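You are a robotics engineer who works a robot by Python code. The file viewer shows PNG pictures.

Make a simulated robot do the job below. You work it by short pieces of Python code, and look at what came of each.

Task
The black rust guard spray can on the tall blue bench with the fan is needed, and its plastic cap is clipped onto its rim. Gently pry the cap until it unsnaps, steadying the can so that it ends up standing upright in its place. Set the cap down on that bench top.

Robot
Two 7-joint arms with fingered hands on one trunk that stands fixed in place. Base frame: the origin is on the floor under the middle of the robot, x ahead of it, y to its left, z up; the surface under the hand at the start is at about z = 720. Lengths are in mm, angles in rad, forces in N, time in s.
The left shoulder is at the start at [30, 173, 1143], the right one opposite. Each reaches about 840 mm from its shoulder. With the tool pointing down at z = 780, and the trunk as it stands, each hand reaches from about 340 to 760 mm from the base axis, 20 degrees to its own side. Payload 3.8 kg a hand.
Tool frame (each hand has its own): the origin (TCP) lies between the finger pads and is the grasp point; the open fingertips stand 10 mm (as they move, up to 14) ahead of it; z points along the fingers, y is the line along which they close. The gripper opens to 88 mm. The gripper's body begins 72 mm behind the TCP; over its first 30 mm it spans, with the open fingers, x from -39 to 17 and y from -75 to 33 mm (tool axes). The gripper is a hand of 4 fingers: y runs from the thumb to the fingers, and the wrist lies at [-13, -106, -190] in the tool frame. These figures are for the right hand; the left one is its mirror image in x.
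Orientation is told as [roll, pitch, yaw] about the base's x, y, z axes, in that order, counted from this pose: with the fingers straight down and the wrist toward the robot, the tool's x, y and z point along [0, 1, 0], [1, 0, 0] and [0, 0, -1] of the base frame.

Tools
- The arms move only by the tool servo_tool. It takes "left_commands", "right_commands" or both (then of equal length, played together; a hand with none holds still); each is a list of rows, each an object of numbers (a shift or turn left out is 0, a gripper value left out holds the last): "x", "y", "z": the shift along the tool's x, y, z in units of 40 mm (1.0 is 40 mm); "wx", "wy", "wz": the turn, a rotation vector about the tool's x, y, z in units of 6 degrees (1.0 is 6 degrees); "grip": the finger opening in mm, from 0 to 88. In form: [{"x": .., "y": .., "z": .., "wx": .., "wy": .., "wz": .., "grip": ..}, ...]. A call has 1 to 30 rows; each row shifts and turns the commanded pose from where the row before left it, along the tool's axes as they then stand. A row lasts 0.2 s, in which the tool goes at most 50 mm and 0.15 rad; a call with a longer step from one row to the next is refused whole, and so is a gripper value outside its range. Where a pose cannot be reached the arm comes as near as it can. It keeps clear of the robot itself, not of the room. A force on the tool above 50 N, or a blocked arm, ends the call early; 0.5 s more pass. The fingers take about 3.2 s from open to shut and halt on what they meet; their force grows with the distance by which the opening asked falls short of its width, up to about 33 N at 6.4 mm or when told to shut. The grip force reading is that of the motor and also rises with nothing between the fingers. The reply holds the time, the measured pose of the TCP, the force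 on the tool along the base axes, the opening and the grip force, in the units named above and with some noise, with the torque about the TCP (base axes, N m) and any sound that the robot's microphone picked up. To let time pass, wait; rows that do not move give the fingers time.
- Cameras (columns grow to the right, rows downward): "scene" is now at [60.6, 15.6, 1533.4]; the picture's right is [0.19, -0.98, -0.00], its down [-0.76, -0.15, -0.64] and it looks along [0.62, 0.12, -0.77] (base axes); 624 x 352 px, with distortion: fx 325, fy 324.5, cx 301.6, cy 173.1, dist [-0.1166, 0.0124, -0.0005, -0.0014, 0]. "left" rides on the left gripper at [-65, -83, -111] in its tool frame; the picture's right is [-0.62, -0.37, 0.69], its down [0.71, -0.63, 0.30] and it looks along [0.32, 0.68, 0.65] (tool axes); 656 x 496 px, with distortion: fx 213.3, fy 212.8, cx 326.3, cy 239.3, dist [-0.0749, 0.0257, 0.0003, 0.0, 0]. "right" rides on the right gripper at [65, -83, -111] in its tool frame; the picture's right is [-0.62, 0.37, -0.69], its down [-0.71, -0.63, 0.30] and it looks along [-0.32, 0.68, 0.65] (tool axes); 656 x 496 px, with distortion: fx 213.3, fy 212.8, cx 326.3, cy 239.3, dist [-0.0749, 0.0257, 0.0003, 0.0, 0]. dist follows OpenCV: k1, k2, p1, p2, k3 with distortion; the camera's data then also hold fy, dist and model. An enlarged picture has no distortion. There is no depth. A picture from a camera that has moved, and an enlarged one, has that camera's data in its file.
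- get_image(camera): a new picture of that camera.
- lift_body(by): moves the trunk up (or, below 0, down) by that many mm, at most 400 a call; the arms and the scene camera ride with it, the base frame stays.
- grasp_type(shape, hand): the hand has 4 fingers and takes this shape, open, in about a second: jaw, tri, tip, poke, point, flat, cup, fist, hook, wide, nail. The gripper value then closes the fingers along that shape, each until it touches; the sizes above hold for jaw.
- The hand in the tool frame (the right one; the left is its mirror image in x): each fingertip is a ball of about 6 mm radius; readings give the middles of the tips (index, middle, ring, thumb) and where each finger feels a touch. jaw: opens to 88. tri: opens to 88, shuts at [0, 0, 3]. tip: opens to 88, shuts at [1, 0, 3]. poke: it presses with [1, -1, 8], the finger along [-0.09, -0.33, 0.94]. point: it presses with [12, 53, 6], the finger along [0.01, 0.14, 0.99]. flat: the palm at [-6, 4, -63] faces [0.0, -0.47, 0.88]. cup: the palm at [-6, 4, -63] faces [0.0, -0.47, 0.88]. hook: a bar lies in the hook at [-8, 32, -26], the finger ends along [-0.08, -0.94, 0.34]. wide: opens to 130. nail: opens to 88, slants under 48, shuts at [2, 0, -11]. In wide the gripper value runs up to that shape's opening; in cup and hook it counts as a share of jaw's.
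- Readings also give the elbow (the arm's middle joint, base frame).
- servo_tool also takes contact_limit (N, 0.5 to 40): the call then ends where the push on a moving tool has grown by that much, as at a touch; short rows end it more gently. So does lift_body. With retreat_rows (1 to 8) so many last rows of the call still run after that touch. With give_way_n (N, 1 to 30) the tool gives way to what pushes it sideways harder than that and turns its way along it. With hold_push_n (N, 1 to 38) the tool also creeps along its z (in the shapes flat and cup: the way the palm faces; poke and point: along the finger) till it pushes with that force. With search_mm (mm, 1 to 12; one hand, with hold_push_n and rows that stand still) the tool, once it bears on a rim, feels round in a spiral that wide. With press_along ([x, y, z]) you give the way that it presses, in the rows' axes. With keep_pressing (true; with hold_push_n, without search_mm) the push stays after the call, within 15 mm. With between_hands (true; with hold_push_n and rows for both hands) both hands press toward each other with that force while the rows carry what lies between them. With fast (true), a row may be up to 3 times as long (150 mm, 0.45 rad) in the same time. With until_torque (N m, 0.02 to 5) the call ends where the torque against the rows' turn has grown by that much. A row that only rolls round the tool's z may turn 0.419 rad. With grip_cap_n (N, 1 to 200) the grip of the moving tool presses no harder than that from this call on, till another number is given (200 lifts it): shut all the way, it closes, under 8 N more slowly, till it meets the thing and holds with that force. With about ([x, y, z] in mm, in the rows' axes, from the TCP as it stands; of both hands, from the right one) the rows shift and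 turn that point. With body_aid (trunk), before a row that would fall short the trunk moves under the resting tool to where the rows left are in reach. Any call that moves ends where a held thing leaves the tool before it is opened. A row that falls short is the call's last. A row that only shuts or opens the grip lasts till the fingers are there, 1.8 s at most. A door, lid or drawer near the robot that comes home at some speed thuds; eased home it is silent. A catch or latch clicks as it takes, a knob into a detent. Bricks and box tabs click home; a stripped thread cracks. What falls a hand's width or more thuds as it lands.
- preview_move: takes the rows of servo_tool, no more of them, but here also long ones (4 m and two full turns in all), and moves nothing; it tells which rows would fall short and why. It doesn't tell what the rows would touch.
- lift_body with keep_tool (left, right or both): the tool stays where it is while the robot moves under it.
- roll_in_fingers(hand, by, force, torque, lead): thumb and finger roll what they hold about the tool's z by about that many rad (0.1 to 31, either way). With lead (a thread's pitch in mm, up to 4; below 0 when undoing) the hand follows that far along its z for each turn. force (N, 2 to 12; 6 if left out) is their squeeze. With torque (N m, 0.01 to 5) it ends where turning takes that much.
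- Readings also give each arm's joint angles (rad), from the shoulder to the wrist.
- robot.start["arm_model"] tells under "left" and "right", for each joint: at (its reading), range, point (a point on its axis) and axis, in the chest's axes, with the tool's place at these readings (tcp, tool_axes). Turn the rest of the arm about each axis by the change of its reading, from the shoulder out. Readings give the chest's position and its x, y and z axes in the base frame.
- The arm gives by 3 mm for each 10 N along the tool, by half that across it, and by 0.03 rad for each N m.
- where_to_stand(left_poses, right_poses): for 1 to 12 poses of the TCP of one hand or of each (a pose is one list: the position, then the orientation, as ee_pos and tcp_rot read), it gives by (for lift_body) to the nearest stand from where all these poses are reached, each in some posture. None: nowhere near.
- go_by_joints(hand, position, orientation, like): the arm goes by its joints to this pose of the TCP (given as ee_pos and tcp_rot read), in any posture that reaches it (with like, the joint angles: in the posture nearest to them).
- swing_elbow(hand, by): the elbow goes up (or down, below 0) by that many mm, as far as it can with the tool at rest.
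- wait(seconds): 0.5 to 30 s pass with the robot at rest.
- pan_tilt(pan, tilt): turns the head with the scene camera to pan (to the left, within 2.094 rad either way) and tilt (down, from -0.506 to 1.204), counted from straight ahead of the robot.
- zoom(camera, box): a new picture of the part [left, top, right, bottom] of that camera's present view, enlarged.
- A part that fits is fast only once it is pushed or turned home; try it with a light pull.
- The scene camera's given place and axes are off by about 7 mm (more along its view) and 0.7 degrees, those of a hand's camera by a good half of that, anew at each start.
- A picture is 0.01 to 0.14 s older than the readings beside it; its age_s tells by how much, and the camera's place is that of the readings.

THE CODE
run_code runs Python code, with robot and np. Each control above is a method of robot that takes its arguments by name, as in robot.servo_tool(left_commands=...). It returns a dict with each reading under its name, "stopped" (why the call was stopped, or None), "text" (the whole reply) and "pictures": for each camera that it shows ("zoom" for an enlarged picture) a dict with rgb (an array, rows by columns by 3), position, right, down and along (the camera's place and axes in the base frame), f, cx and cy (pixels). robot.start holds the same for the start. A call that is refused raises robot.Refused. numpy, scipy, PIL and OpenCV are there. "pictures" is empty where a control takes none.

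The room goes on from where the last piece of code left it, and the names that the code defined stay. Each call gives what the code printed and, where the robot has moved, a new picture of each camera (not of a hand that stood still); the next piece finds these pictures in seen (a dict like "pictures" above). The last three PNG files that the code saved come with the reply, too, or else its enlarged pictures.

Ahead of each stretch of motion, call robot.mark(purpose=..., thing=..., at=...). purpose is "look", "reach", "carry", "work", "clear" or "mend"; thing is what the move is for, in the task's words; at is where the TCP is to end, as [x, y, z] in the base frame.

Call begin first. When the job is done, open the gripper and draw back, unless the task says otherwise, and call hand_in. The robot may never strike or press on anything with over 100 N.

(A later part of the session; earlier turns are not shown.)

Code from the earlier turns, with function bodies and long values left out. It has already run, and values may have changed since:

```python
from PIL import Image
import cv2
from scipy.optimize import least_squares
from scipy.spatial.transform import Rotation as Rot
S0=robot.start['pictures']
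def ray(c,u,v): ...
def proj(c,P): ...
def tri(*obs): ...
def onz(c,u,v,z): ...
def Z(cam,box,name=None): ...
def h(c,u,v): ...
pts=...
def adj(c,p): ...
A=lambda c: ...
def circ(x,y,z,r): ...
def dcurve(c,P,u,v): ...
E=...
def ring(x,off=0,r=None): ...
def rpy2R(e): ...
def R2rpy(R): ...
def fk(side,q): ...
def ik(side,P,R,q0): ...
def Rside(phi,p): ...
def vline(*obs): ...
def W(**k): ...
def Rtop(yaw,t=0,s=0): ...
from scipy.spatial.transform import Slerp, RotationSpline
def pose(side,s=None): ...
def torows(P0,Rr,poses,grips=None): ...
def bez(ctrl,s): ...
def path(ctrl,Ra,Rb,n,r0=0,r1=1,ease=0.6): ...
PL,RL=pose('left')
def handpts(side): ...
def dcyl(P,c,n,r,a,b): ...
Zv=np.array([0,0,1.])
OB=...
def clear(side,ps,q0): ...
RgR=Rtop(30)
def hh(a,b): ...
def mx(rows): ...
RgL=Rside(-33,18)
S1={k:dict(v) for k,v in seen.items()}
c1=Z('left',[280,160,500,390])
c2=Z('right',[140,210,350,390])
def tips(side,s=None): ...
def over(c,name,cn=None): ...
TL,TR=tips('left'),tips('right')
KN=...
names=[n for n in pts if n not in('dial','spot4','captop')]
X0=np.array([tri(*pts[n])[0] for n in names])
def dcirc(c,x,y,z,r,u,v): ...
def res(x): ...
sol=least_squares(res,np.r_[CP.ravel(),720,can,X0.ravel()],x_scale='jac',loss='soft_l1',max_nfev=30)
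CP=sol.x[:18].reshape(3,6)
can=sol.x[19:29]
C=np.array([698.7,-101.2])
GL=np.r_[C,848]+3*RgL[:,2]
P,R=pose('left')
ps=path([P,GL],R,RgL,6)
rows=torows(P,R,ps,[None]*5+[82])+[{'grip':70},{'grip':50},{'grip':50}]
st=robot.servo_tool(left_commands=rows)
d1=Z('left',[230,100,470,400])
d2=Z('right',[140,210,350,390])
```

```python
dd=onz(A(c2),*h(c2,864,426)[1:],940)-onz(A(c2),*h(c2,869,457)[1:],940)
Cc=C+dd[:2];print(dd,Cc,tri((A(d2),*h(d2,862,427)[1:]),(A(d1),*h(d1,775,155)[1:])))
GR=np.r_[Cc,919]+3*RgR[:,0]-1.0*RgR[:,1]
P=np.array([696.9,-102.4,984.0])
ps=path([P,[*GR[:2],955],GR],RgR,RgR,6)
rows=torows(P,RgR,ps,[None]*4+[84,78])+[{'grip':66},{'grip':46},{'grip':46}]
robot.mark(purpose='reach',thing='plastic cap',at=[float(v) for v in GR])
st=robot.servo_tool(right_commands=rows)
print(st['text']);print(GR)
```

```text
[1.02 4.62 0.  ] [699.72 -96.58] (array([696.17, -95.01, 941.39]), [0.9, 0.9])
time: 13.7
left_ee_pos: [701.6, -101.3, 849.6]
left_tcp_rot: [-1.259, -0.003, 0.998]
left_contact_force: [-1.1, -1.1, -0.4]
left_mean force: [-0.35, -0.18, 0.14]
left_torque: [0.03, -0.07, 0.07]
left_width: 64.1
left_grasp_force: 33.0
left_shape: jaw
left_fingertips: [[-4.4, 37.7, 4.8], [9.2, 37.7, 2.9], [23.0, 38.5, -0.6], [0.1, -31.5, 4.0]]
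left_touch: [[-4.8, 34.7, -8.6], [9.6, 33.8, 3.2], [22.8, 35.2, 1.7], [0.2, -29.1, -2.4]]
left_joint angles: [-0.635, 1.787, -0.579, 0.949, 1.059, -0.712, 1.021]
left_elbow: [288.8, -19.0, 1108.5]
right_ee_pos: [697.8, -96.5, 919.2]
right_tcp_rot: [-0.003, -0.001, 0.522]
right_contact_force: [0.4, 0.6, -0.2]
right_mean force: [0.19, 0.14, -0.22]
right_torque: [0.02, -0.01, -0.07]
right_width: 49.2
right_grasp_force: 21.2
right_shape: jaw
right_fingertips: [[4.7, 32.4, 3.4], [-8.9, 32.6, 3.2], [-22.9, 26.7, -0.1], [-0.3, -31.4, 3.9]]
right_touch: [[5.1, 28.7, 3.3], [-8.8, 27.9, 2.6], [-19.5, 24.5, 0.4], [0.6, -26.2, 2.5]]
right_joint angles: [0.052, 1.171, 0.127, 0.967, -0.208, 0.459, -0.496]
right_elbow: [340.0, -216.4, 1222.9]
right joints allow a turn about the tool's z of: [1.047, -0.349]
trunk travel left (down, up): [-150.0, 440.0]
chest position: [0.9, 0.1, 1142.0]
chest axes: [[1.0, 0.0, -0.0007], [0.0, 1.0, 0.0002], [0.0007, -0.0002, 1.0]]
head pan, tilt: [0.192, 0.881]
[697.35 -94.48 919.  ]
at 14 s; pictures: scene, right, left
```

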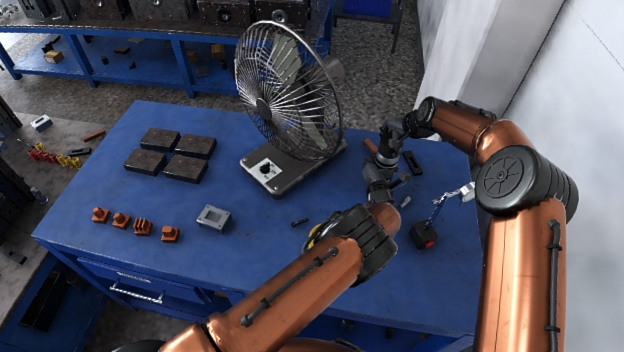

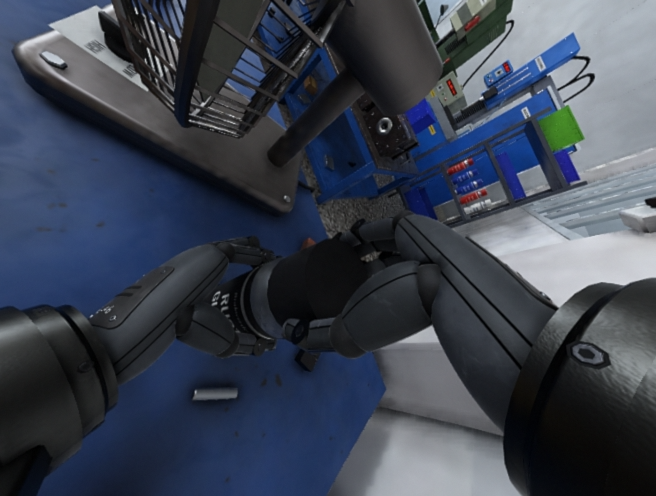

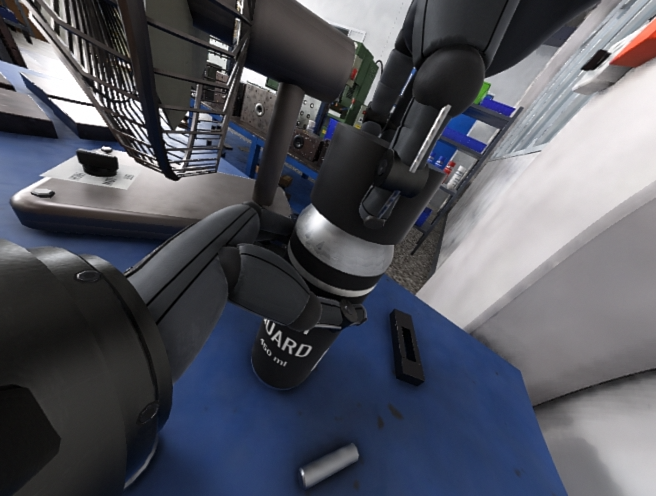

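```python
def show(s):
    print('\n'.join(l for l in s['text'].split('\n') if not any(k in l for k in('joint','chest axes','head','trunk','shape'))))
robot.mark(purpose='work',thing='plastic cap',at=[695.,-97.,925.])
rows=[{'grip':38}]+[{'wx':-0.2,'z':-0.005}]*6
st=robot.servo_tool(right_commands=rows,about=[-3,-30,19],until_torque=1.5)
show(st)
e1=Z('left',[230,80,480,400],'e1')
```

```text
time: 15.6
left_ee_pos: [702.3, -102.4, 848.6]
left_tcp_rot: [-1.256, 0.0, 0.996]
left_contact_force: [0.4, -0.3, 0.8]
left_torque: [0.02, 0.03, 0.02]
left_width: 59.5
left_grasp_force: 33.4
left_fingertips: [[-4.4, 35.8, 4.8], [9.2, 37.5, 2.6], [23.0, 38.5, -0.6], [0.3, -30.9, 3.3]]
left_touch: [[-6.3, 34.6, -8.0], [9.8, 33.7, 2.5], [23.3, 35.3, 1.4], [-0.1, -27.3, -2.0]]
left_elbow: [292.0, -15.8, 1108.5]
right_ee_pos: [694.1, -98.8, 924.5]
right_tcp_rot: [0.0, -0.124, 0.519]
right_contact_force: [-0.5, -0.8, 0.6]
right_torque: [-0.01, 0.03, -0.03]
right_width: 43.3
right_grasp_force: 28.4
right_fingertips: [[4.7, 32.4, 3.4], [-8.9, 32.6, 3.2], [-22.9, 26.7, -0.1], [-0.4, -30.5, 1.8]]
right_touch: [[4.5, 29.6, 2.7], [-9.5, 29.5, 3.4], [-19.9, 23.7, 0.0], [-0.8, -27.2, 1.6]]
right_elbow: [330.7, -243.3, 1238.8]
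chest position: [0.8, 0.1, 1142.0]
heard: pop
at 16 s; pictures: scene, right, left, e1.png
```

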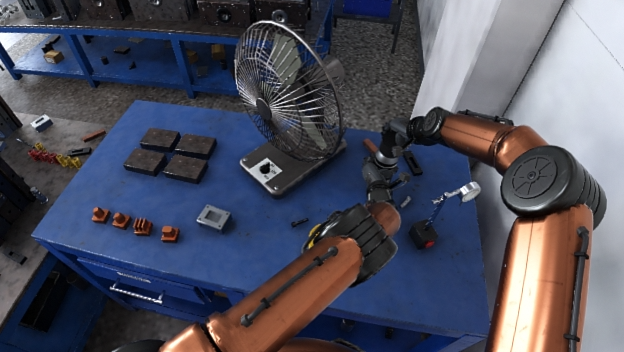

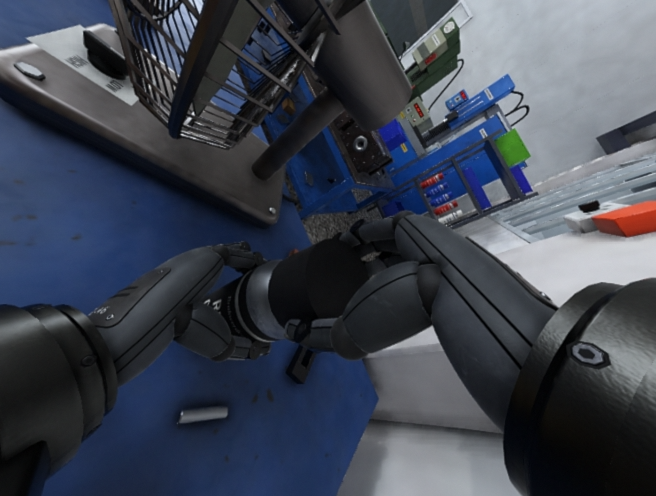

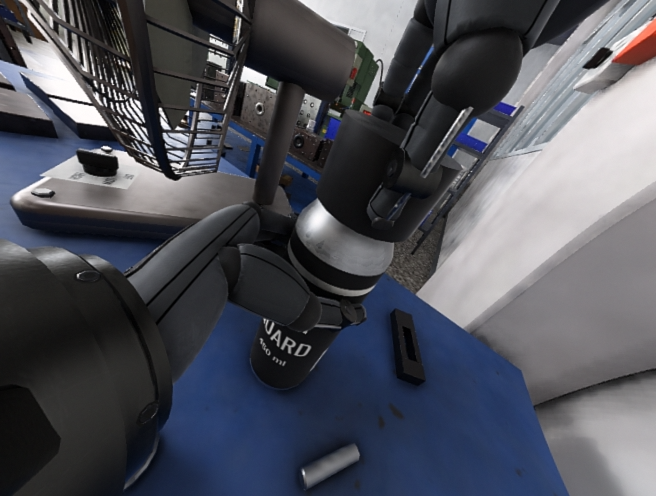

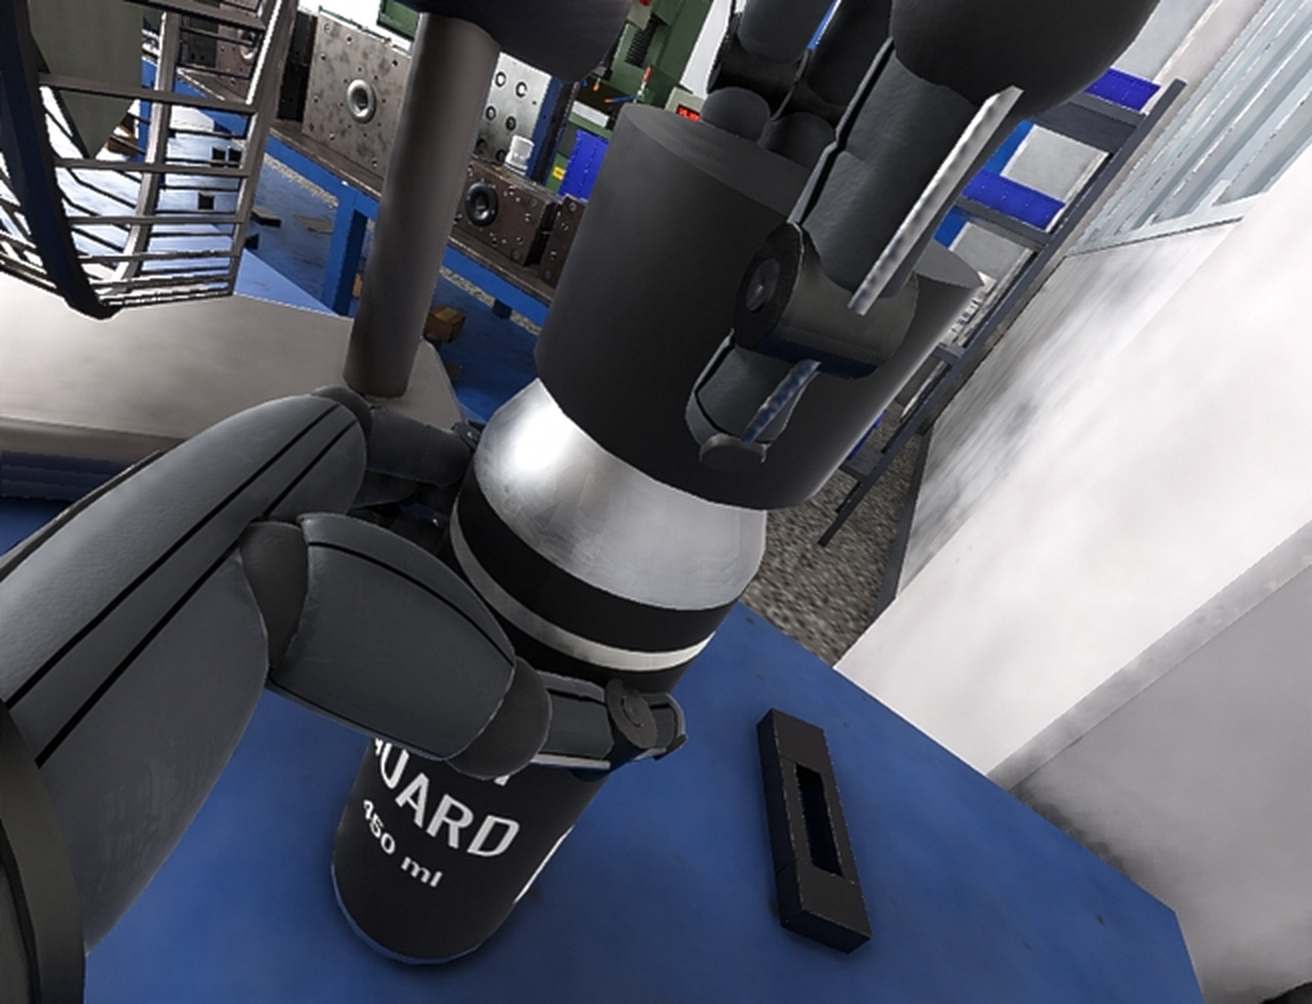

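```python
P=np.array([694.8,-98.0,924.3]);R=Rtop(30,0,-7.2)
up=np.array([695.,-98.,984.]);Rup=Rtop(30,0,-5)
robot.mark(purpose='carry',thing='plastic cap',at=up.tolist())
st=robot.servo_tool(right_commands=torows(P,R,path([P,up],R,Rup,7)),contact_limit=10)
show(st)
e1=Z('left',[230,20,520,400],'e1')
```

```text
time: 18.4
left_ee_pos: [702.5, -102.5, 848.8]
left_tcp_rot: [-1.258, 0.0, 0.996]
left_contact_force: [0.5, 0.3, 0.3]
left_torque: [0.0, -0.01, -0.01]
left_width: 63.4
left_grasp_force: 32.8
left_fingertips: [[-4.1, 37.4, 4.5], [10.0, 37.3, 3.2], [21.8, 37.8, 0.1], [0.1, -31.4, 3.6]]
left_touch: [[-6.0, 35.0, -8.3], [9.9, 33.7, 2.9], [22.9, 34.9, 1.7], [-0.2, -29.5, -1.5]]
left_elbow: [292.0, -15.8, 1108.5]
right_ee_pos: [693.4, -96.3, 986.6]
right_tcp_rot: [0.002, -0.089, 0.519]
right_contact_force: [0.1, -0.1, -0.3]
right_torque: [0.01, 0.0, -0.04]
right_width: 43.3
right_grasp_force: 28.2
right_fingertips: [[4.7, 32.4, 3.4], [-8.9, 32.6, 3.2], [-22.9, 26.7, -0.1], [0.4, -31.1, 2.1]]
right_touch: [[4.4, 29.7, 2.8], [-9.7, 28.2, 2.3], [-20.3, 22.9, -0.2], [0.3, -26.9, 2.0]]
right_elbow: [321.4, -236.5, 1272.9]
chest position: [0.8, -0.0, 1142.0]
at 18 s; pictures: scene, right, left, e1.png
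```

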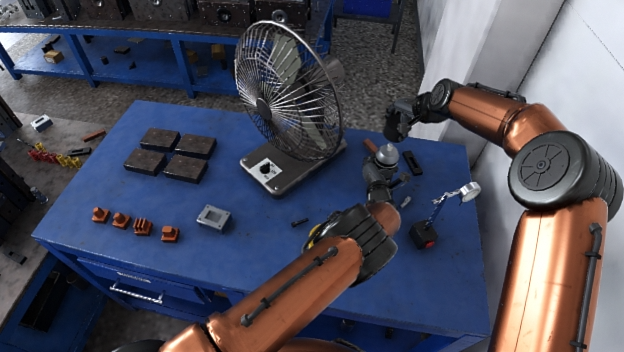

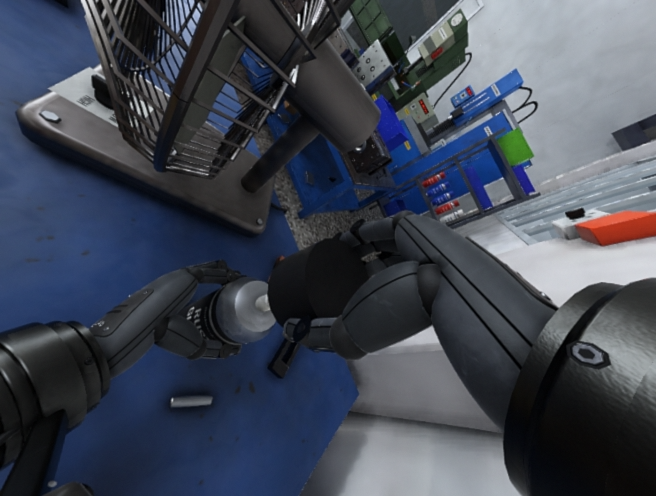

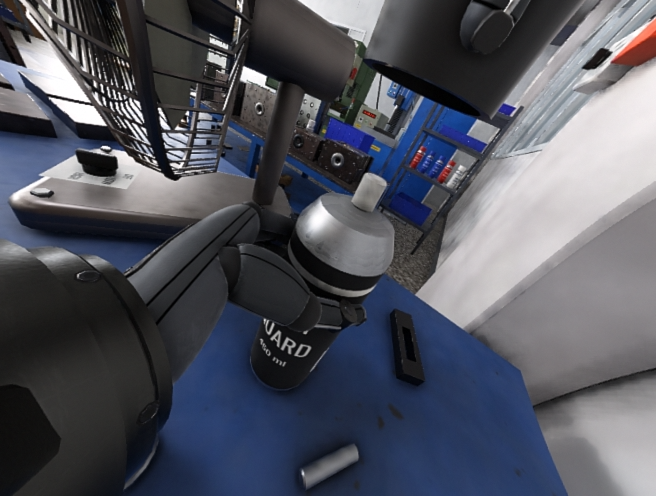

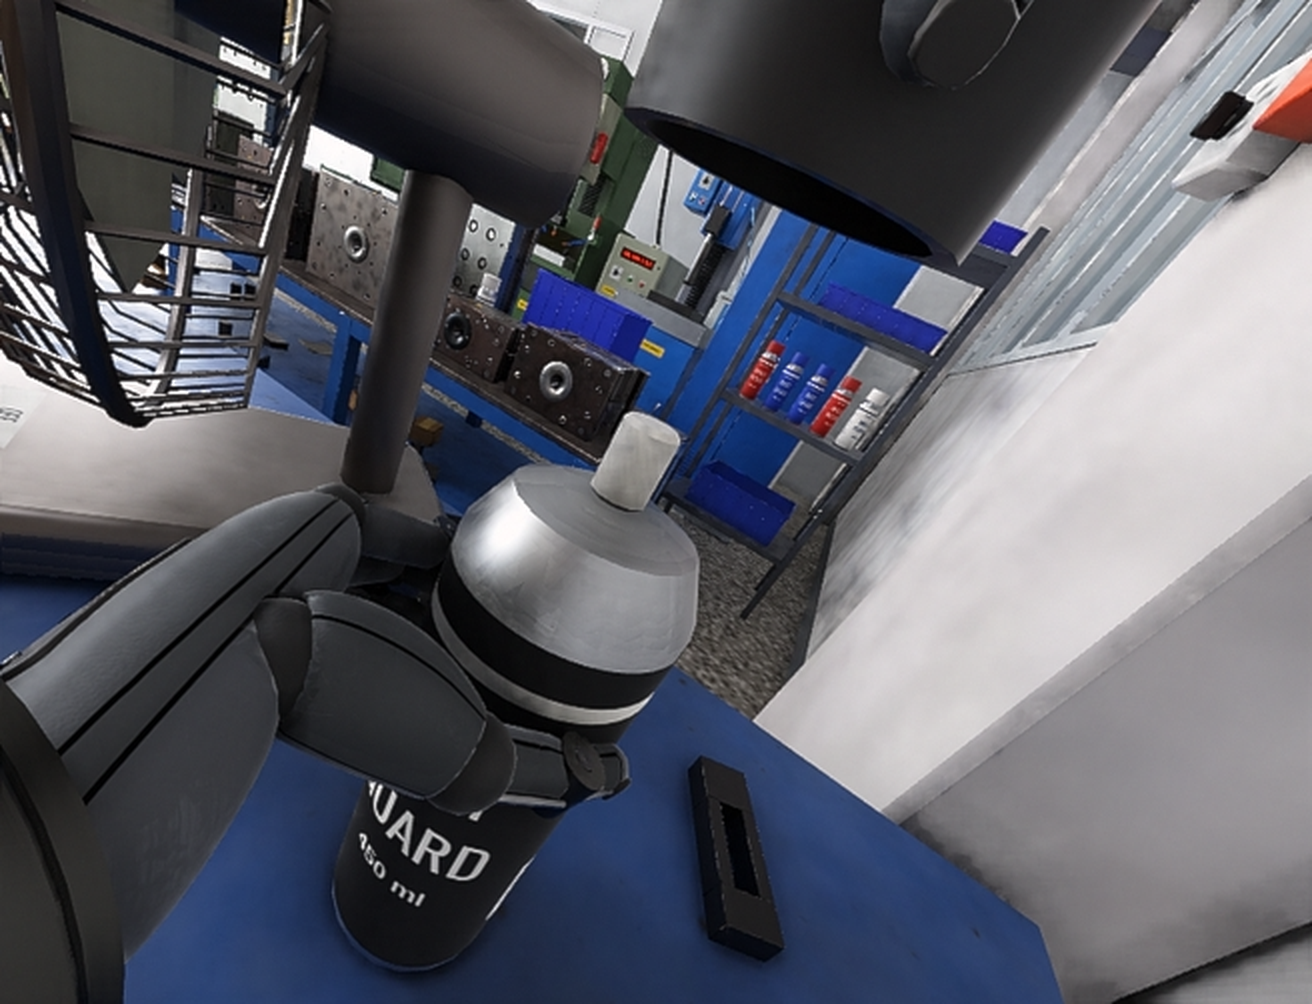

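```python
e1['id']=2
e2=Z('right',[240,200,400,370],'e2');e2['id']=1
Pn,Rn=pose('right')
obs=[h(e1,*p) for p in [(624,110),(700,121),(800,159),(900,208),(963,263),(880,250),(780,208),(690,161)]]
def capring(x,dz=0):
    Rc=Rot.from_rotvec([x[3],x[4],0]).as_matrix()
    return (circ(0,0,dz,29.5)@Rc.T+x[:3])@Rn.T+Pn
s=least_squares(lambda x:[dcurve(A(c),capring(x),u,v) for c,u,v in obs]+[(x[0]+3)/3,x[1]/3],[-3,.1,19,.001,.001],x_scale=[1,1,1,.02,.02]);print(s.x[:3],np.degrees(s.x[3:]),s.fun)
im=cv2.resize(e2['rgb'],None,fx=2,fy=2,interpolation=cv2.INTER_CUBIC);im=(255*(im/255.)**0.55).astype(np.uint8)
for dz in (0,-40):
    for q in proj(A(e2),capring(s.x,dz))[::12]: cv2.circle(im,tuple(np.round(q*2).astype(int).tolist()),2,(255,0,0),-1)
Image.fromarray(im).save('e2.png')
OB['can']=([699.5,-98,720],Zv,33,0,200)
PLn=np.array([702.3,-101.8,848.6])
RLe=Slerp([0,1],Rot.from_matrix([RgL,RL]))(0.5).as_matrix();Le=np.array([480.,90,1010])
outL=path([PLn,PLn-110*RgL[:,2],[500,-100,920],Le],RgL,RLe,16,r0=0.3)
for i in range(6): print((outL[i][0]-PLn)@RgL)
qL=np.array(st['left_joint angles']);qR=np.array(st['right_joint angles'])
print(clear('left',outL,qL))
Rpl=Rtop(10);Tp=np.array([415.,-235,741]);prePl=Tp+[0,0,16]
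car=path([up,[600,-115,1040],[415,-235,1050],[415,-235,900],prePl],Rup,Rpl,18)
print(clear('right',car,qR))
print({k:round(min(dcyl(circ(*(p-[0,0,20]),30)[::30],np.array(o[0],float),*o[1:]).min() for p,r in car)) for k,o in OB.items()})
a=outL+[outL[-1]]*9;b=[(up,Rup)]*7+car
print(hh(a,b),mx(torows(PLn,RgL,a)),mx(torows(up,Rup,b)))
print(robot.preview_move(left_commands=torows(PLn,RgL,a+[a[-1]]),right_commands=torows(up,Rup,b+[(Tp-[0,0,5],Rpl)]))['text'])
print(proj(A(S0['scene']),[415,-235,721]))
```

```text
[-3.86 -1.14 19.36] [ 0.72 -1.02] [ 0.23  0.68  0.32  0.7   0.22  0.78  0.19  0.64 -0.29 -0.38]
[ -0.05  -0.32 -10.37]
[ -0.27  -1.71 -24.44]
[ -0.81  -4.73 -41.43]
[ -1.84  -9.58 -60.68]
[ -3.51 -16.01 -81.62]
[  -5.97  -23.29 -103.86]
{'fan': (37, 2), 'fanfront': (66, 15), 'pin': (38, 0), 'flange': (52, 0), 'tin': (57, 1), 'post': (86, 0), 'dbase': (105, 0), 'darm': (52, 0), 'dial': (127, 0), 'can': (5, 0), 'wall': (341, 0)}
{'fan': (61, 1), 'fanfront': (140, 0), 'pin': (159, 16), 'flange': (94, 16), 'tin': (182, 16), 'post': (26, 9), 'dbase': (25, 17), 'darm': (20, 10), 'dial': (72, 9), 'can': (61, 0), 'wall': (91, 17)}
{'fan': 64, 'fanfront': 143, 'pin': 181, 'flange': 108, 'tin': 183, 'post': 47, 'dbase': 60, 'darm': 42, 'dial': 93, 'can': 50}
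[49, 59, 73, 88, 90, 93, 99, 101, 100, 96, 90, 89, 98, 118, 146, 176, 190, 205, 221, 238, 252, 257, 263, 269, 275] (np.float64(28.312155243100356), np.float64(0.09038977765292343)) (np.float64(34.632971287644686), np.float64(0.025904403042959556))
every row is in reach
left fingertips at the last pose, as now bent (base frame): [[514.0, 102.0, 1013.0], [509.0, 114.0, 1006.0], [505.0, 125.0, 1001.0], [454.0, 73.0, 1000.0]]
right fingertips at the last pose, as now bent (base frame): [[446.0, -222.0, 734.0], [448.0, -236.0, 734.0], [444.0, -251.0, 737.0], [384.0, -239.0, 735.0]]
[[422.22 284.44]]
at 18 s; pictures: scene, e2.png
```

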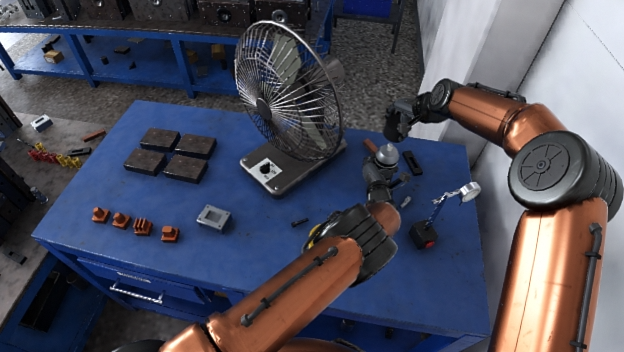

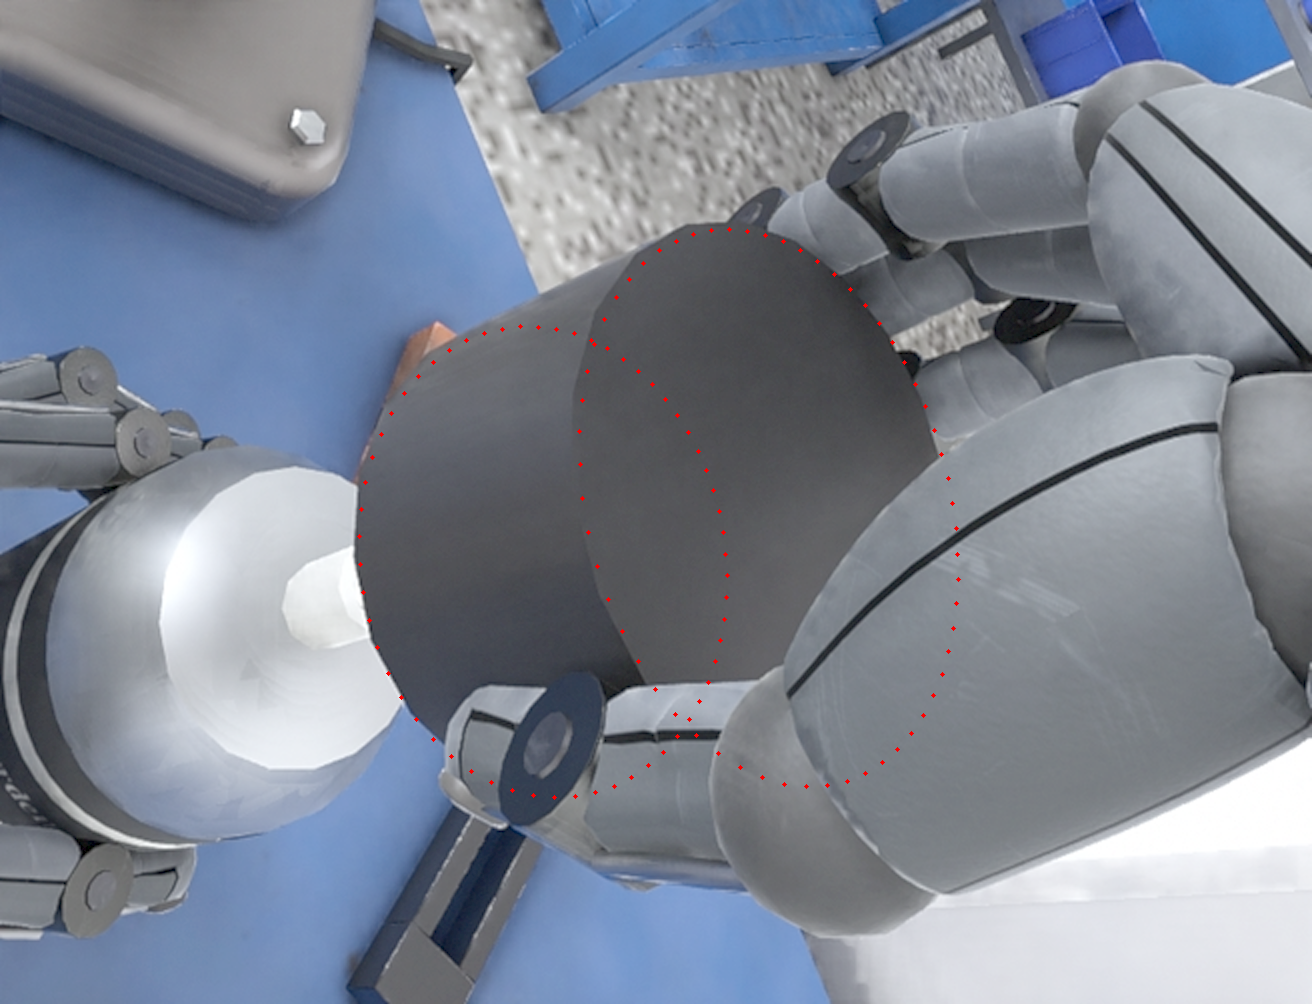

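```python
outL=path([PLn,PLn-115*RgL[:,2],[500,-70,920],Le],RgL,RLe,15,r0=0.3)
cl=clear('left',outL,qL);print(cl,mx(torows(PLn,RgL,outL)))
assert cl['fan'][0]>28 and cl['can'][0]>=4
robot.mark(purpose='clear',thing='black rust guard spray can',at=Le.tolist())
st=robot.servo_tool(left_commands=[{'grip':88}]+torows(PLn,RgL,outL))
show(st)
Tp=np.array([402.,-215,741]);prePl=Tp+[0,0,14]
car=path([up,[560,-95,1025],[402,-190,1020],[402,-215,880],prePl],Rup,Rpl,17)
print(clear('right',car,qR))
print({k:round(min(dcyl(circ(*(p-[0,0,20]),30)[::30],np.array(o[0],float),*o[1:]).min() for p,r in car)) for k,o in OB.items()})
print(hh([pose('left')]*17,car),mx(torows(up,Rup,car)))
print(robot.preview_move(right_commands=torows(up,Rup,car+[(Tp-[0,0,5],Rpl)]))['text'])
```

```text
{'fan': (35, 2), 'fanfront': (66, 14), 'pin': (38, 0), 'flange': (52, 0), 'tin': (57, 1), 'post': (87, 0), 'dbase': (106, 0), 'darm': (52, 0), 'dial': (128, 0), 'can': (5, 0), 'wall': (342, 0)} (np.float64(28.053684695333075), np.float64(0.0962609313684849))
time: 23.1
left_ee_pos: [477.8, 92.1, 1008.9]
left_tcp_rot: [-0.628, -0.166, 0.501]
left_contact_force: [0.2, -0.5, -1.0]
left_torque: [0.03, -0.02, -0.03]
left_width: 85.5
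left_grasp_force: 0.1
left_fingertips: [[-5.1, 49.2, 2.1], [9.2, 51.2, 4.6], [23.6, 49.9, 0.3], [-0.3, -50.5, 0.7]]
left_elbow: [187.7, 53.2, 1397.6]
right_ee_pos: [693.4, -95.9, 986.7]
right_tcp_rot: [0.003, -0.09, 0.521]
right_contact_force: [0.2, -1.6, 0.5]
right_torque: [-0.02, 0.03, 0.02]
right_width: 43.3
right_grasp_force: 28.0
right_fingertips: [[4.7, 32.4, 3.4], [-8.9, 32.6, 3.2], [-22.9, 26.7, -0.1], [0.4, -31.1, 2.1]]
right_touch: [[5.4, 30.3, 2.5], [-8.9, 28.5, 3.1], [-20.3, 22.5, 0.2], [-0.1, -26.9, 1.6]]
right_elbow: [321.4, -236.5, 1272.9]
chest position: [0.6, 0.5, 1142.4]
{'fan': (53, 1), 'fanfront': (133, 1), 'pin': (153, 15), 'flange': (77, 15), 'tin': (160, 12), 'post': (47, 8), 'dbase': (35, 16), 'darm': (32, 8), 'dial': (101, 9), 'can': (60, 0), 'wall': (121, 14)}
{'fan': 62, 'fanfront': 141, 'pin': 178, 'flange': 95, 'tin': 161, 'post': 66, 'dbase': 74, 'darm': 51, 'dial': 119, 'can': 49}
[181, 173, 154, 138, 128, 126, 133, 146, 164, 183, 203, 223, 239, 246, 253, 260, 265] (np.float64(35.74492567885593), np.float64(0.027484593472309138))
every row is in reach
right fingertips at the last pose, as now bent (base frame): [[434.0, -203.0, 734.0], [435.0, -217.0, 734.0], [432.0, -231.0, 737.0], [371.0, -219.0, 735.0]]
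at 23 s; pictures: scene, left
```

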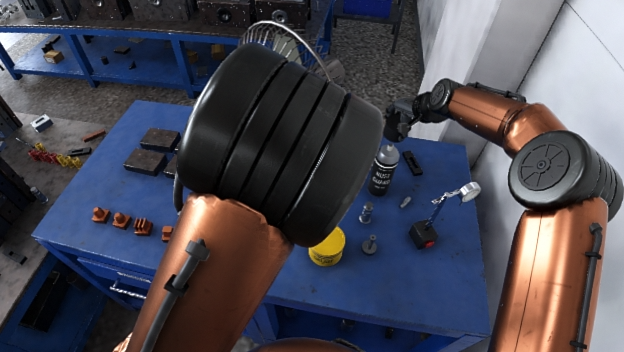

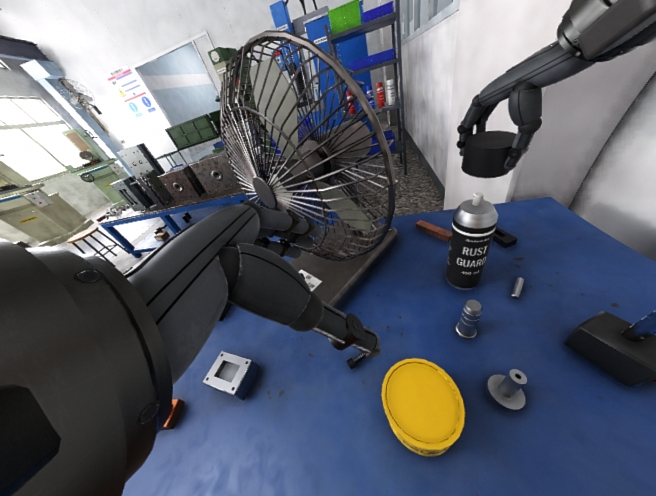

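```python
P=np.array([693.6,-96.3,986.2])
car=path([P,[560,-95,1025],[402,-190,1020],[402,-215,880],prePl],Rup,Rpl,17,ease=0.75)
robot.mark(purpose='carry',thing='plastic cap',at=Tp.tolist())
st=robot.servo_tool(right_commands=torows(P,Rup,car))
print(st['stopped'],st['right_ee_pos'],st['right_tcp_rot'],st['right_contact_force'])
if st['stopped'] is None:
    st=robot.servo_tool(right_commands=[{'z':0.1}]*2+[{'z':0.04}]*8,contact_limit=2.5)
show(st)
```

```text
None [403.7, -216.3, 753.7] [0.003, -0.001, 0.179] [-0.6, 0.5, -0.4]
time: 29.3
left_ee_pos: [477.8, 91.3, 1006.9]
left_tcp_rot: [-0.63, -0.167, 0.501]
left_contact_force: [0.4, 0.1, 0.6]
left_torque: [-0.05, -0.02, -0.01]
left_width: 85.5
left_grasp_force: 0.0
left_fingertips: [[-5.1, 49.2, 2.1], [9.2, 51.2, 4.6], [23.6, 49.9, 0.3], [-0.3, -50.5, 0.7]]
left_elbow: [190.4, 51.9, 1394.5]
right_ee_pos: [403.8, -214.5, 739.9]
right_tcp_rot: [0.003, -0.002, 0.179]
right_contact_force: [-0.3, 0.3, 0.9]
right_torque: [-0.01, -0.02, 0.04]
right_width: 43.5
right_grasp_force: 26.9
right_fingertips: [[4.7, 32.4, 3.4], [-8.9, 32.6, 3.2], [-24.1, 25.4, 0.1], [-1.1, -31.1, 1.7]]
right_touch: [[4.2, 30.5, 3.2], [-8.1, 28.6, 2.4], [-20.3, 22.8, -0.4], [-1.1, -27.0, 2.4]]
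right_elbow: [313.4, -308.0, 1220.8]
chest position: [0.3, 0.2, 1142.3]
stopped in row 9 (right hand): the force on the tool changed by as much as was asked; the commanded pose now lies on the row's line, as far along as the tool got
at 29 s; pictures: scene, right
```

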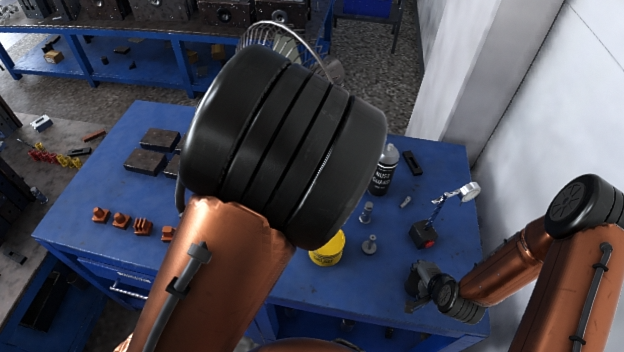

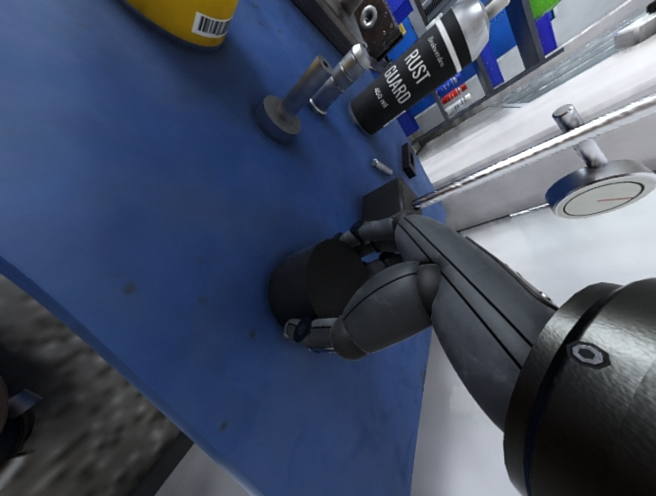

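```python
P=np.array([403.5,-215,740.]);end=np.array([395.,-215,900])
robot.mark(purpose='clear',thing='plastic cap',at=end.tolist())
st=robot.servo_tool(right_commands=[{'grip':84}]+torows(P,Rpl,path([P,P+[0,0,90],end],Rpl,Rpl,8)))
show(st)
f1=Z('scene',[300,120,500,320],'f1');f1['id']=0
f2=Z('left',[380,150,656,400]);f2['id']=2;over(f2,'f2')
```

```text
time: 32.9
left_ee_pos: [477.9, 91.3, 1006.9]
left_tcp_rot: [-0.63, -0.167, 0.501]
left_contact_force: [0.0, -0.2, -0.5]
left_torque: [0.02, 0.0, 0.02]
left_width: 85.5
left_grasp_force: 0.0
left_fingertips: [[-5.1, 49.2, 2.1], [9.2, 51.2, 4.6], [23.6, 49.9, 0.3], [-0.3, -50.5, 0.7]]
left_elbow: [190.4, 51.9, 1394.5]
right_ee_pos: [395.0, -214.9, 898.4]
right_tcp_rot: [0.003, -0.001, 0.179]
right_contact_force: [0.0, 0.2, 0.4]
right_torque: [-0.03, 0.02, -0.01]
right_width: 83.1
right_grasp_force: 0.2
right_fingertips: [[5.3, 48.2, 2.7], [-10.7, 48.3, 3.9], [-23.2, 48.1, 0.3], [0.4, -49.0, 1.7]]
right_elbow: [220.5, -299.7, 1373.4]
chest position: [0.4, 0.2, 1142.4]
at 33 s; pictures: scene, right, f1.png, f2.png
```

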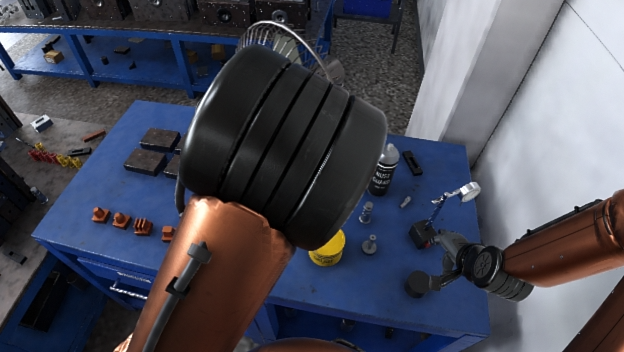

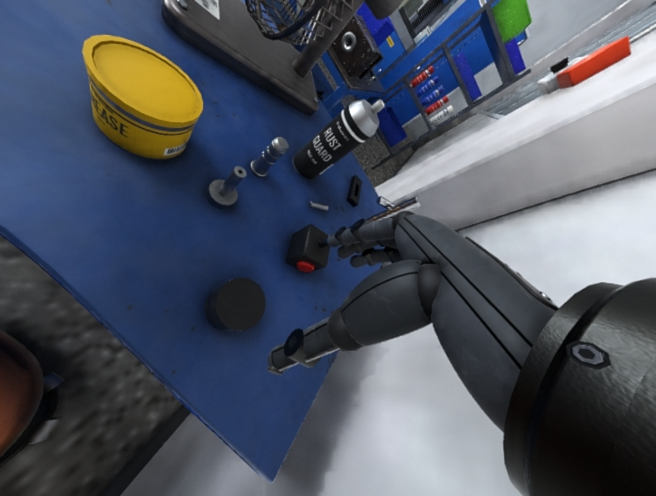

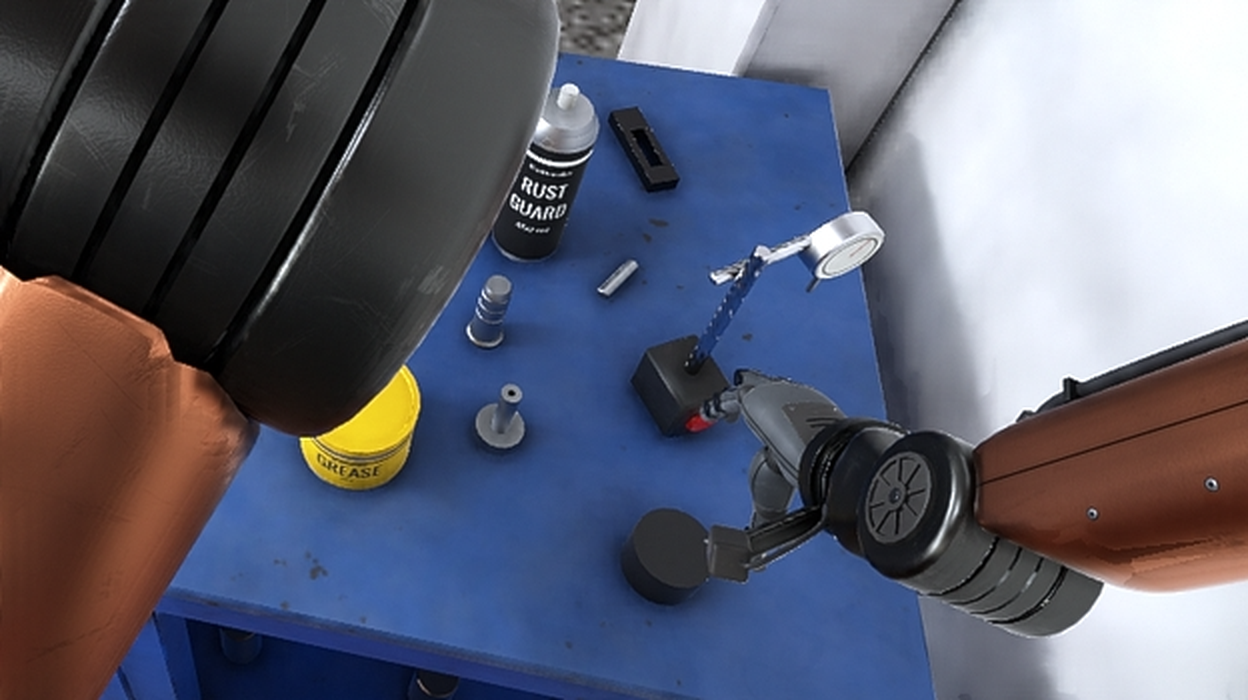

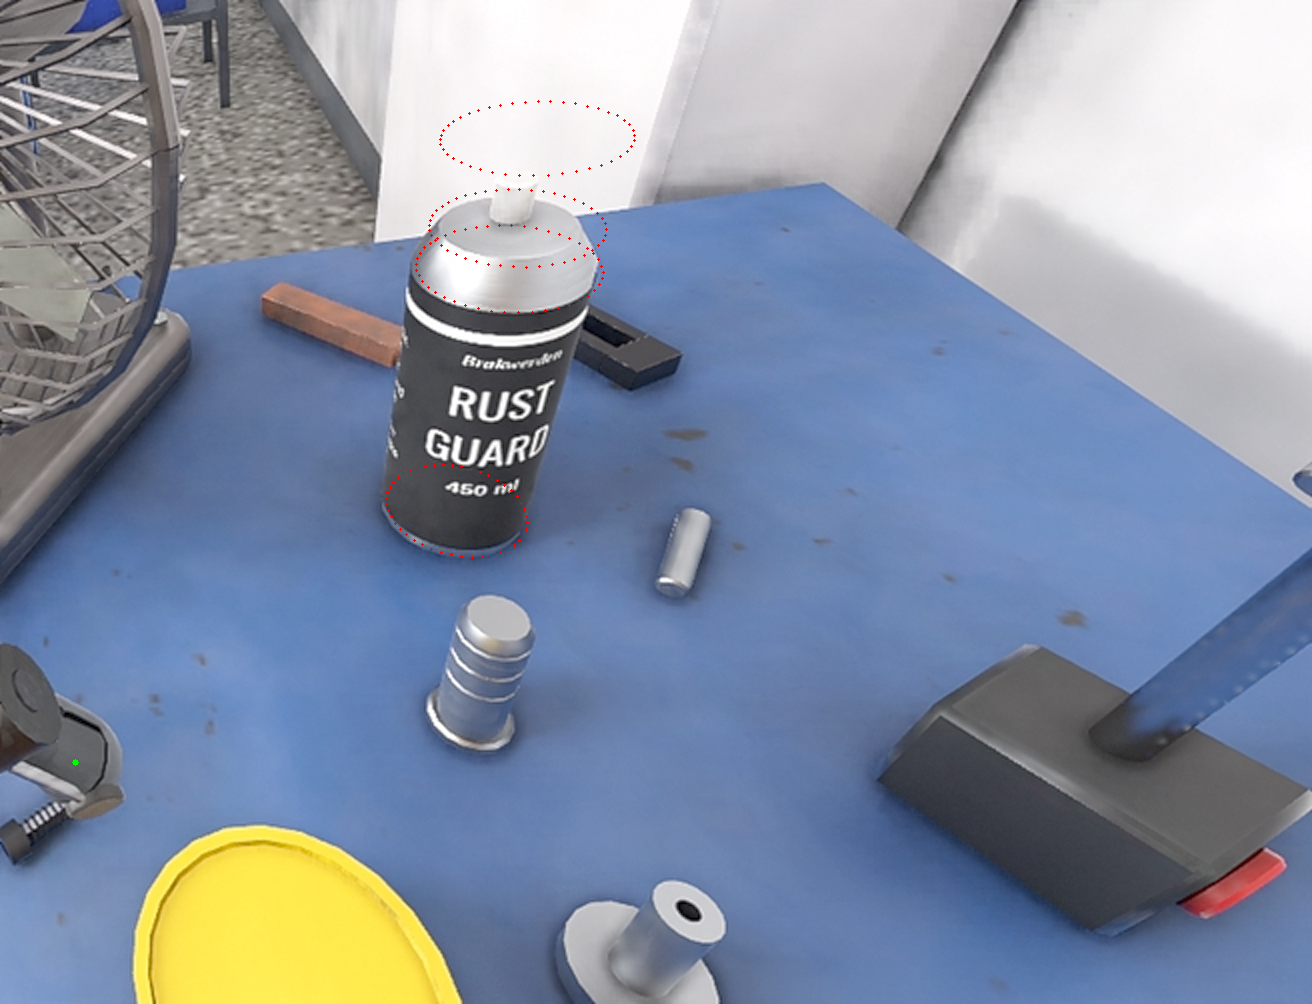

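Request:
hand_in()

```text
Handed in.
```

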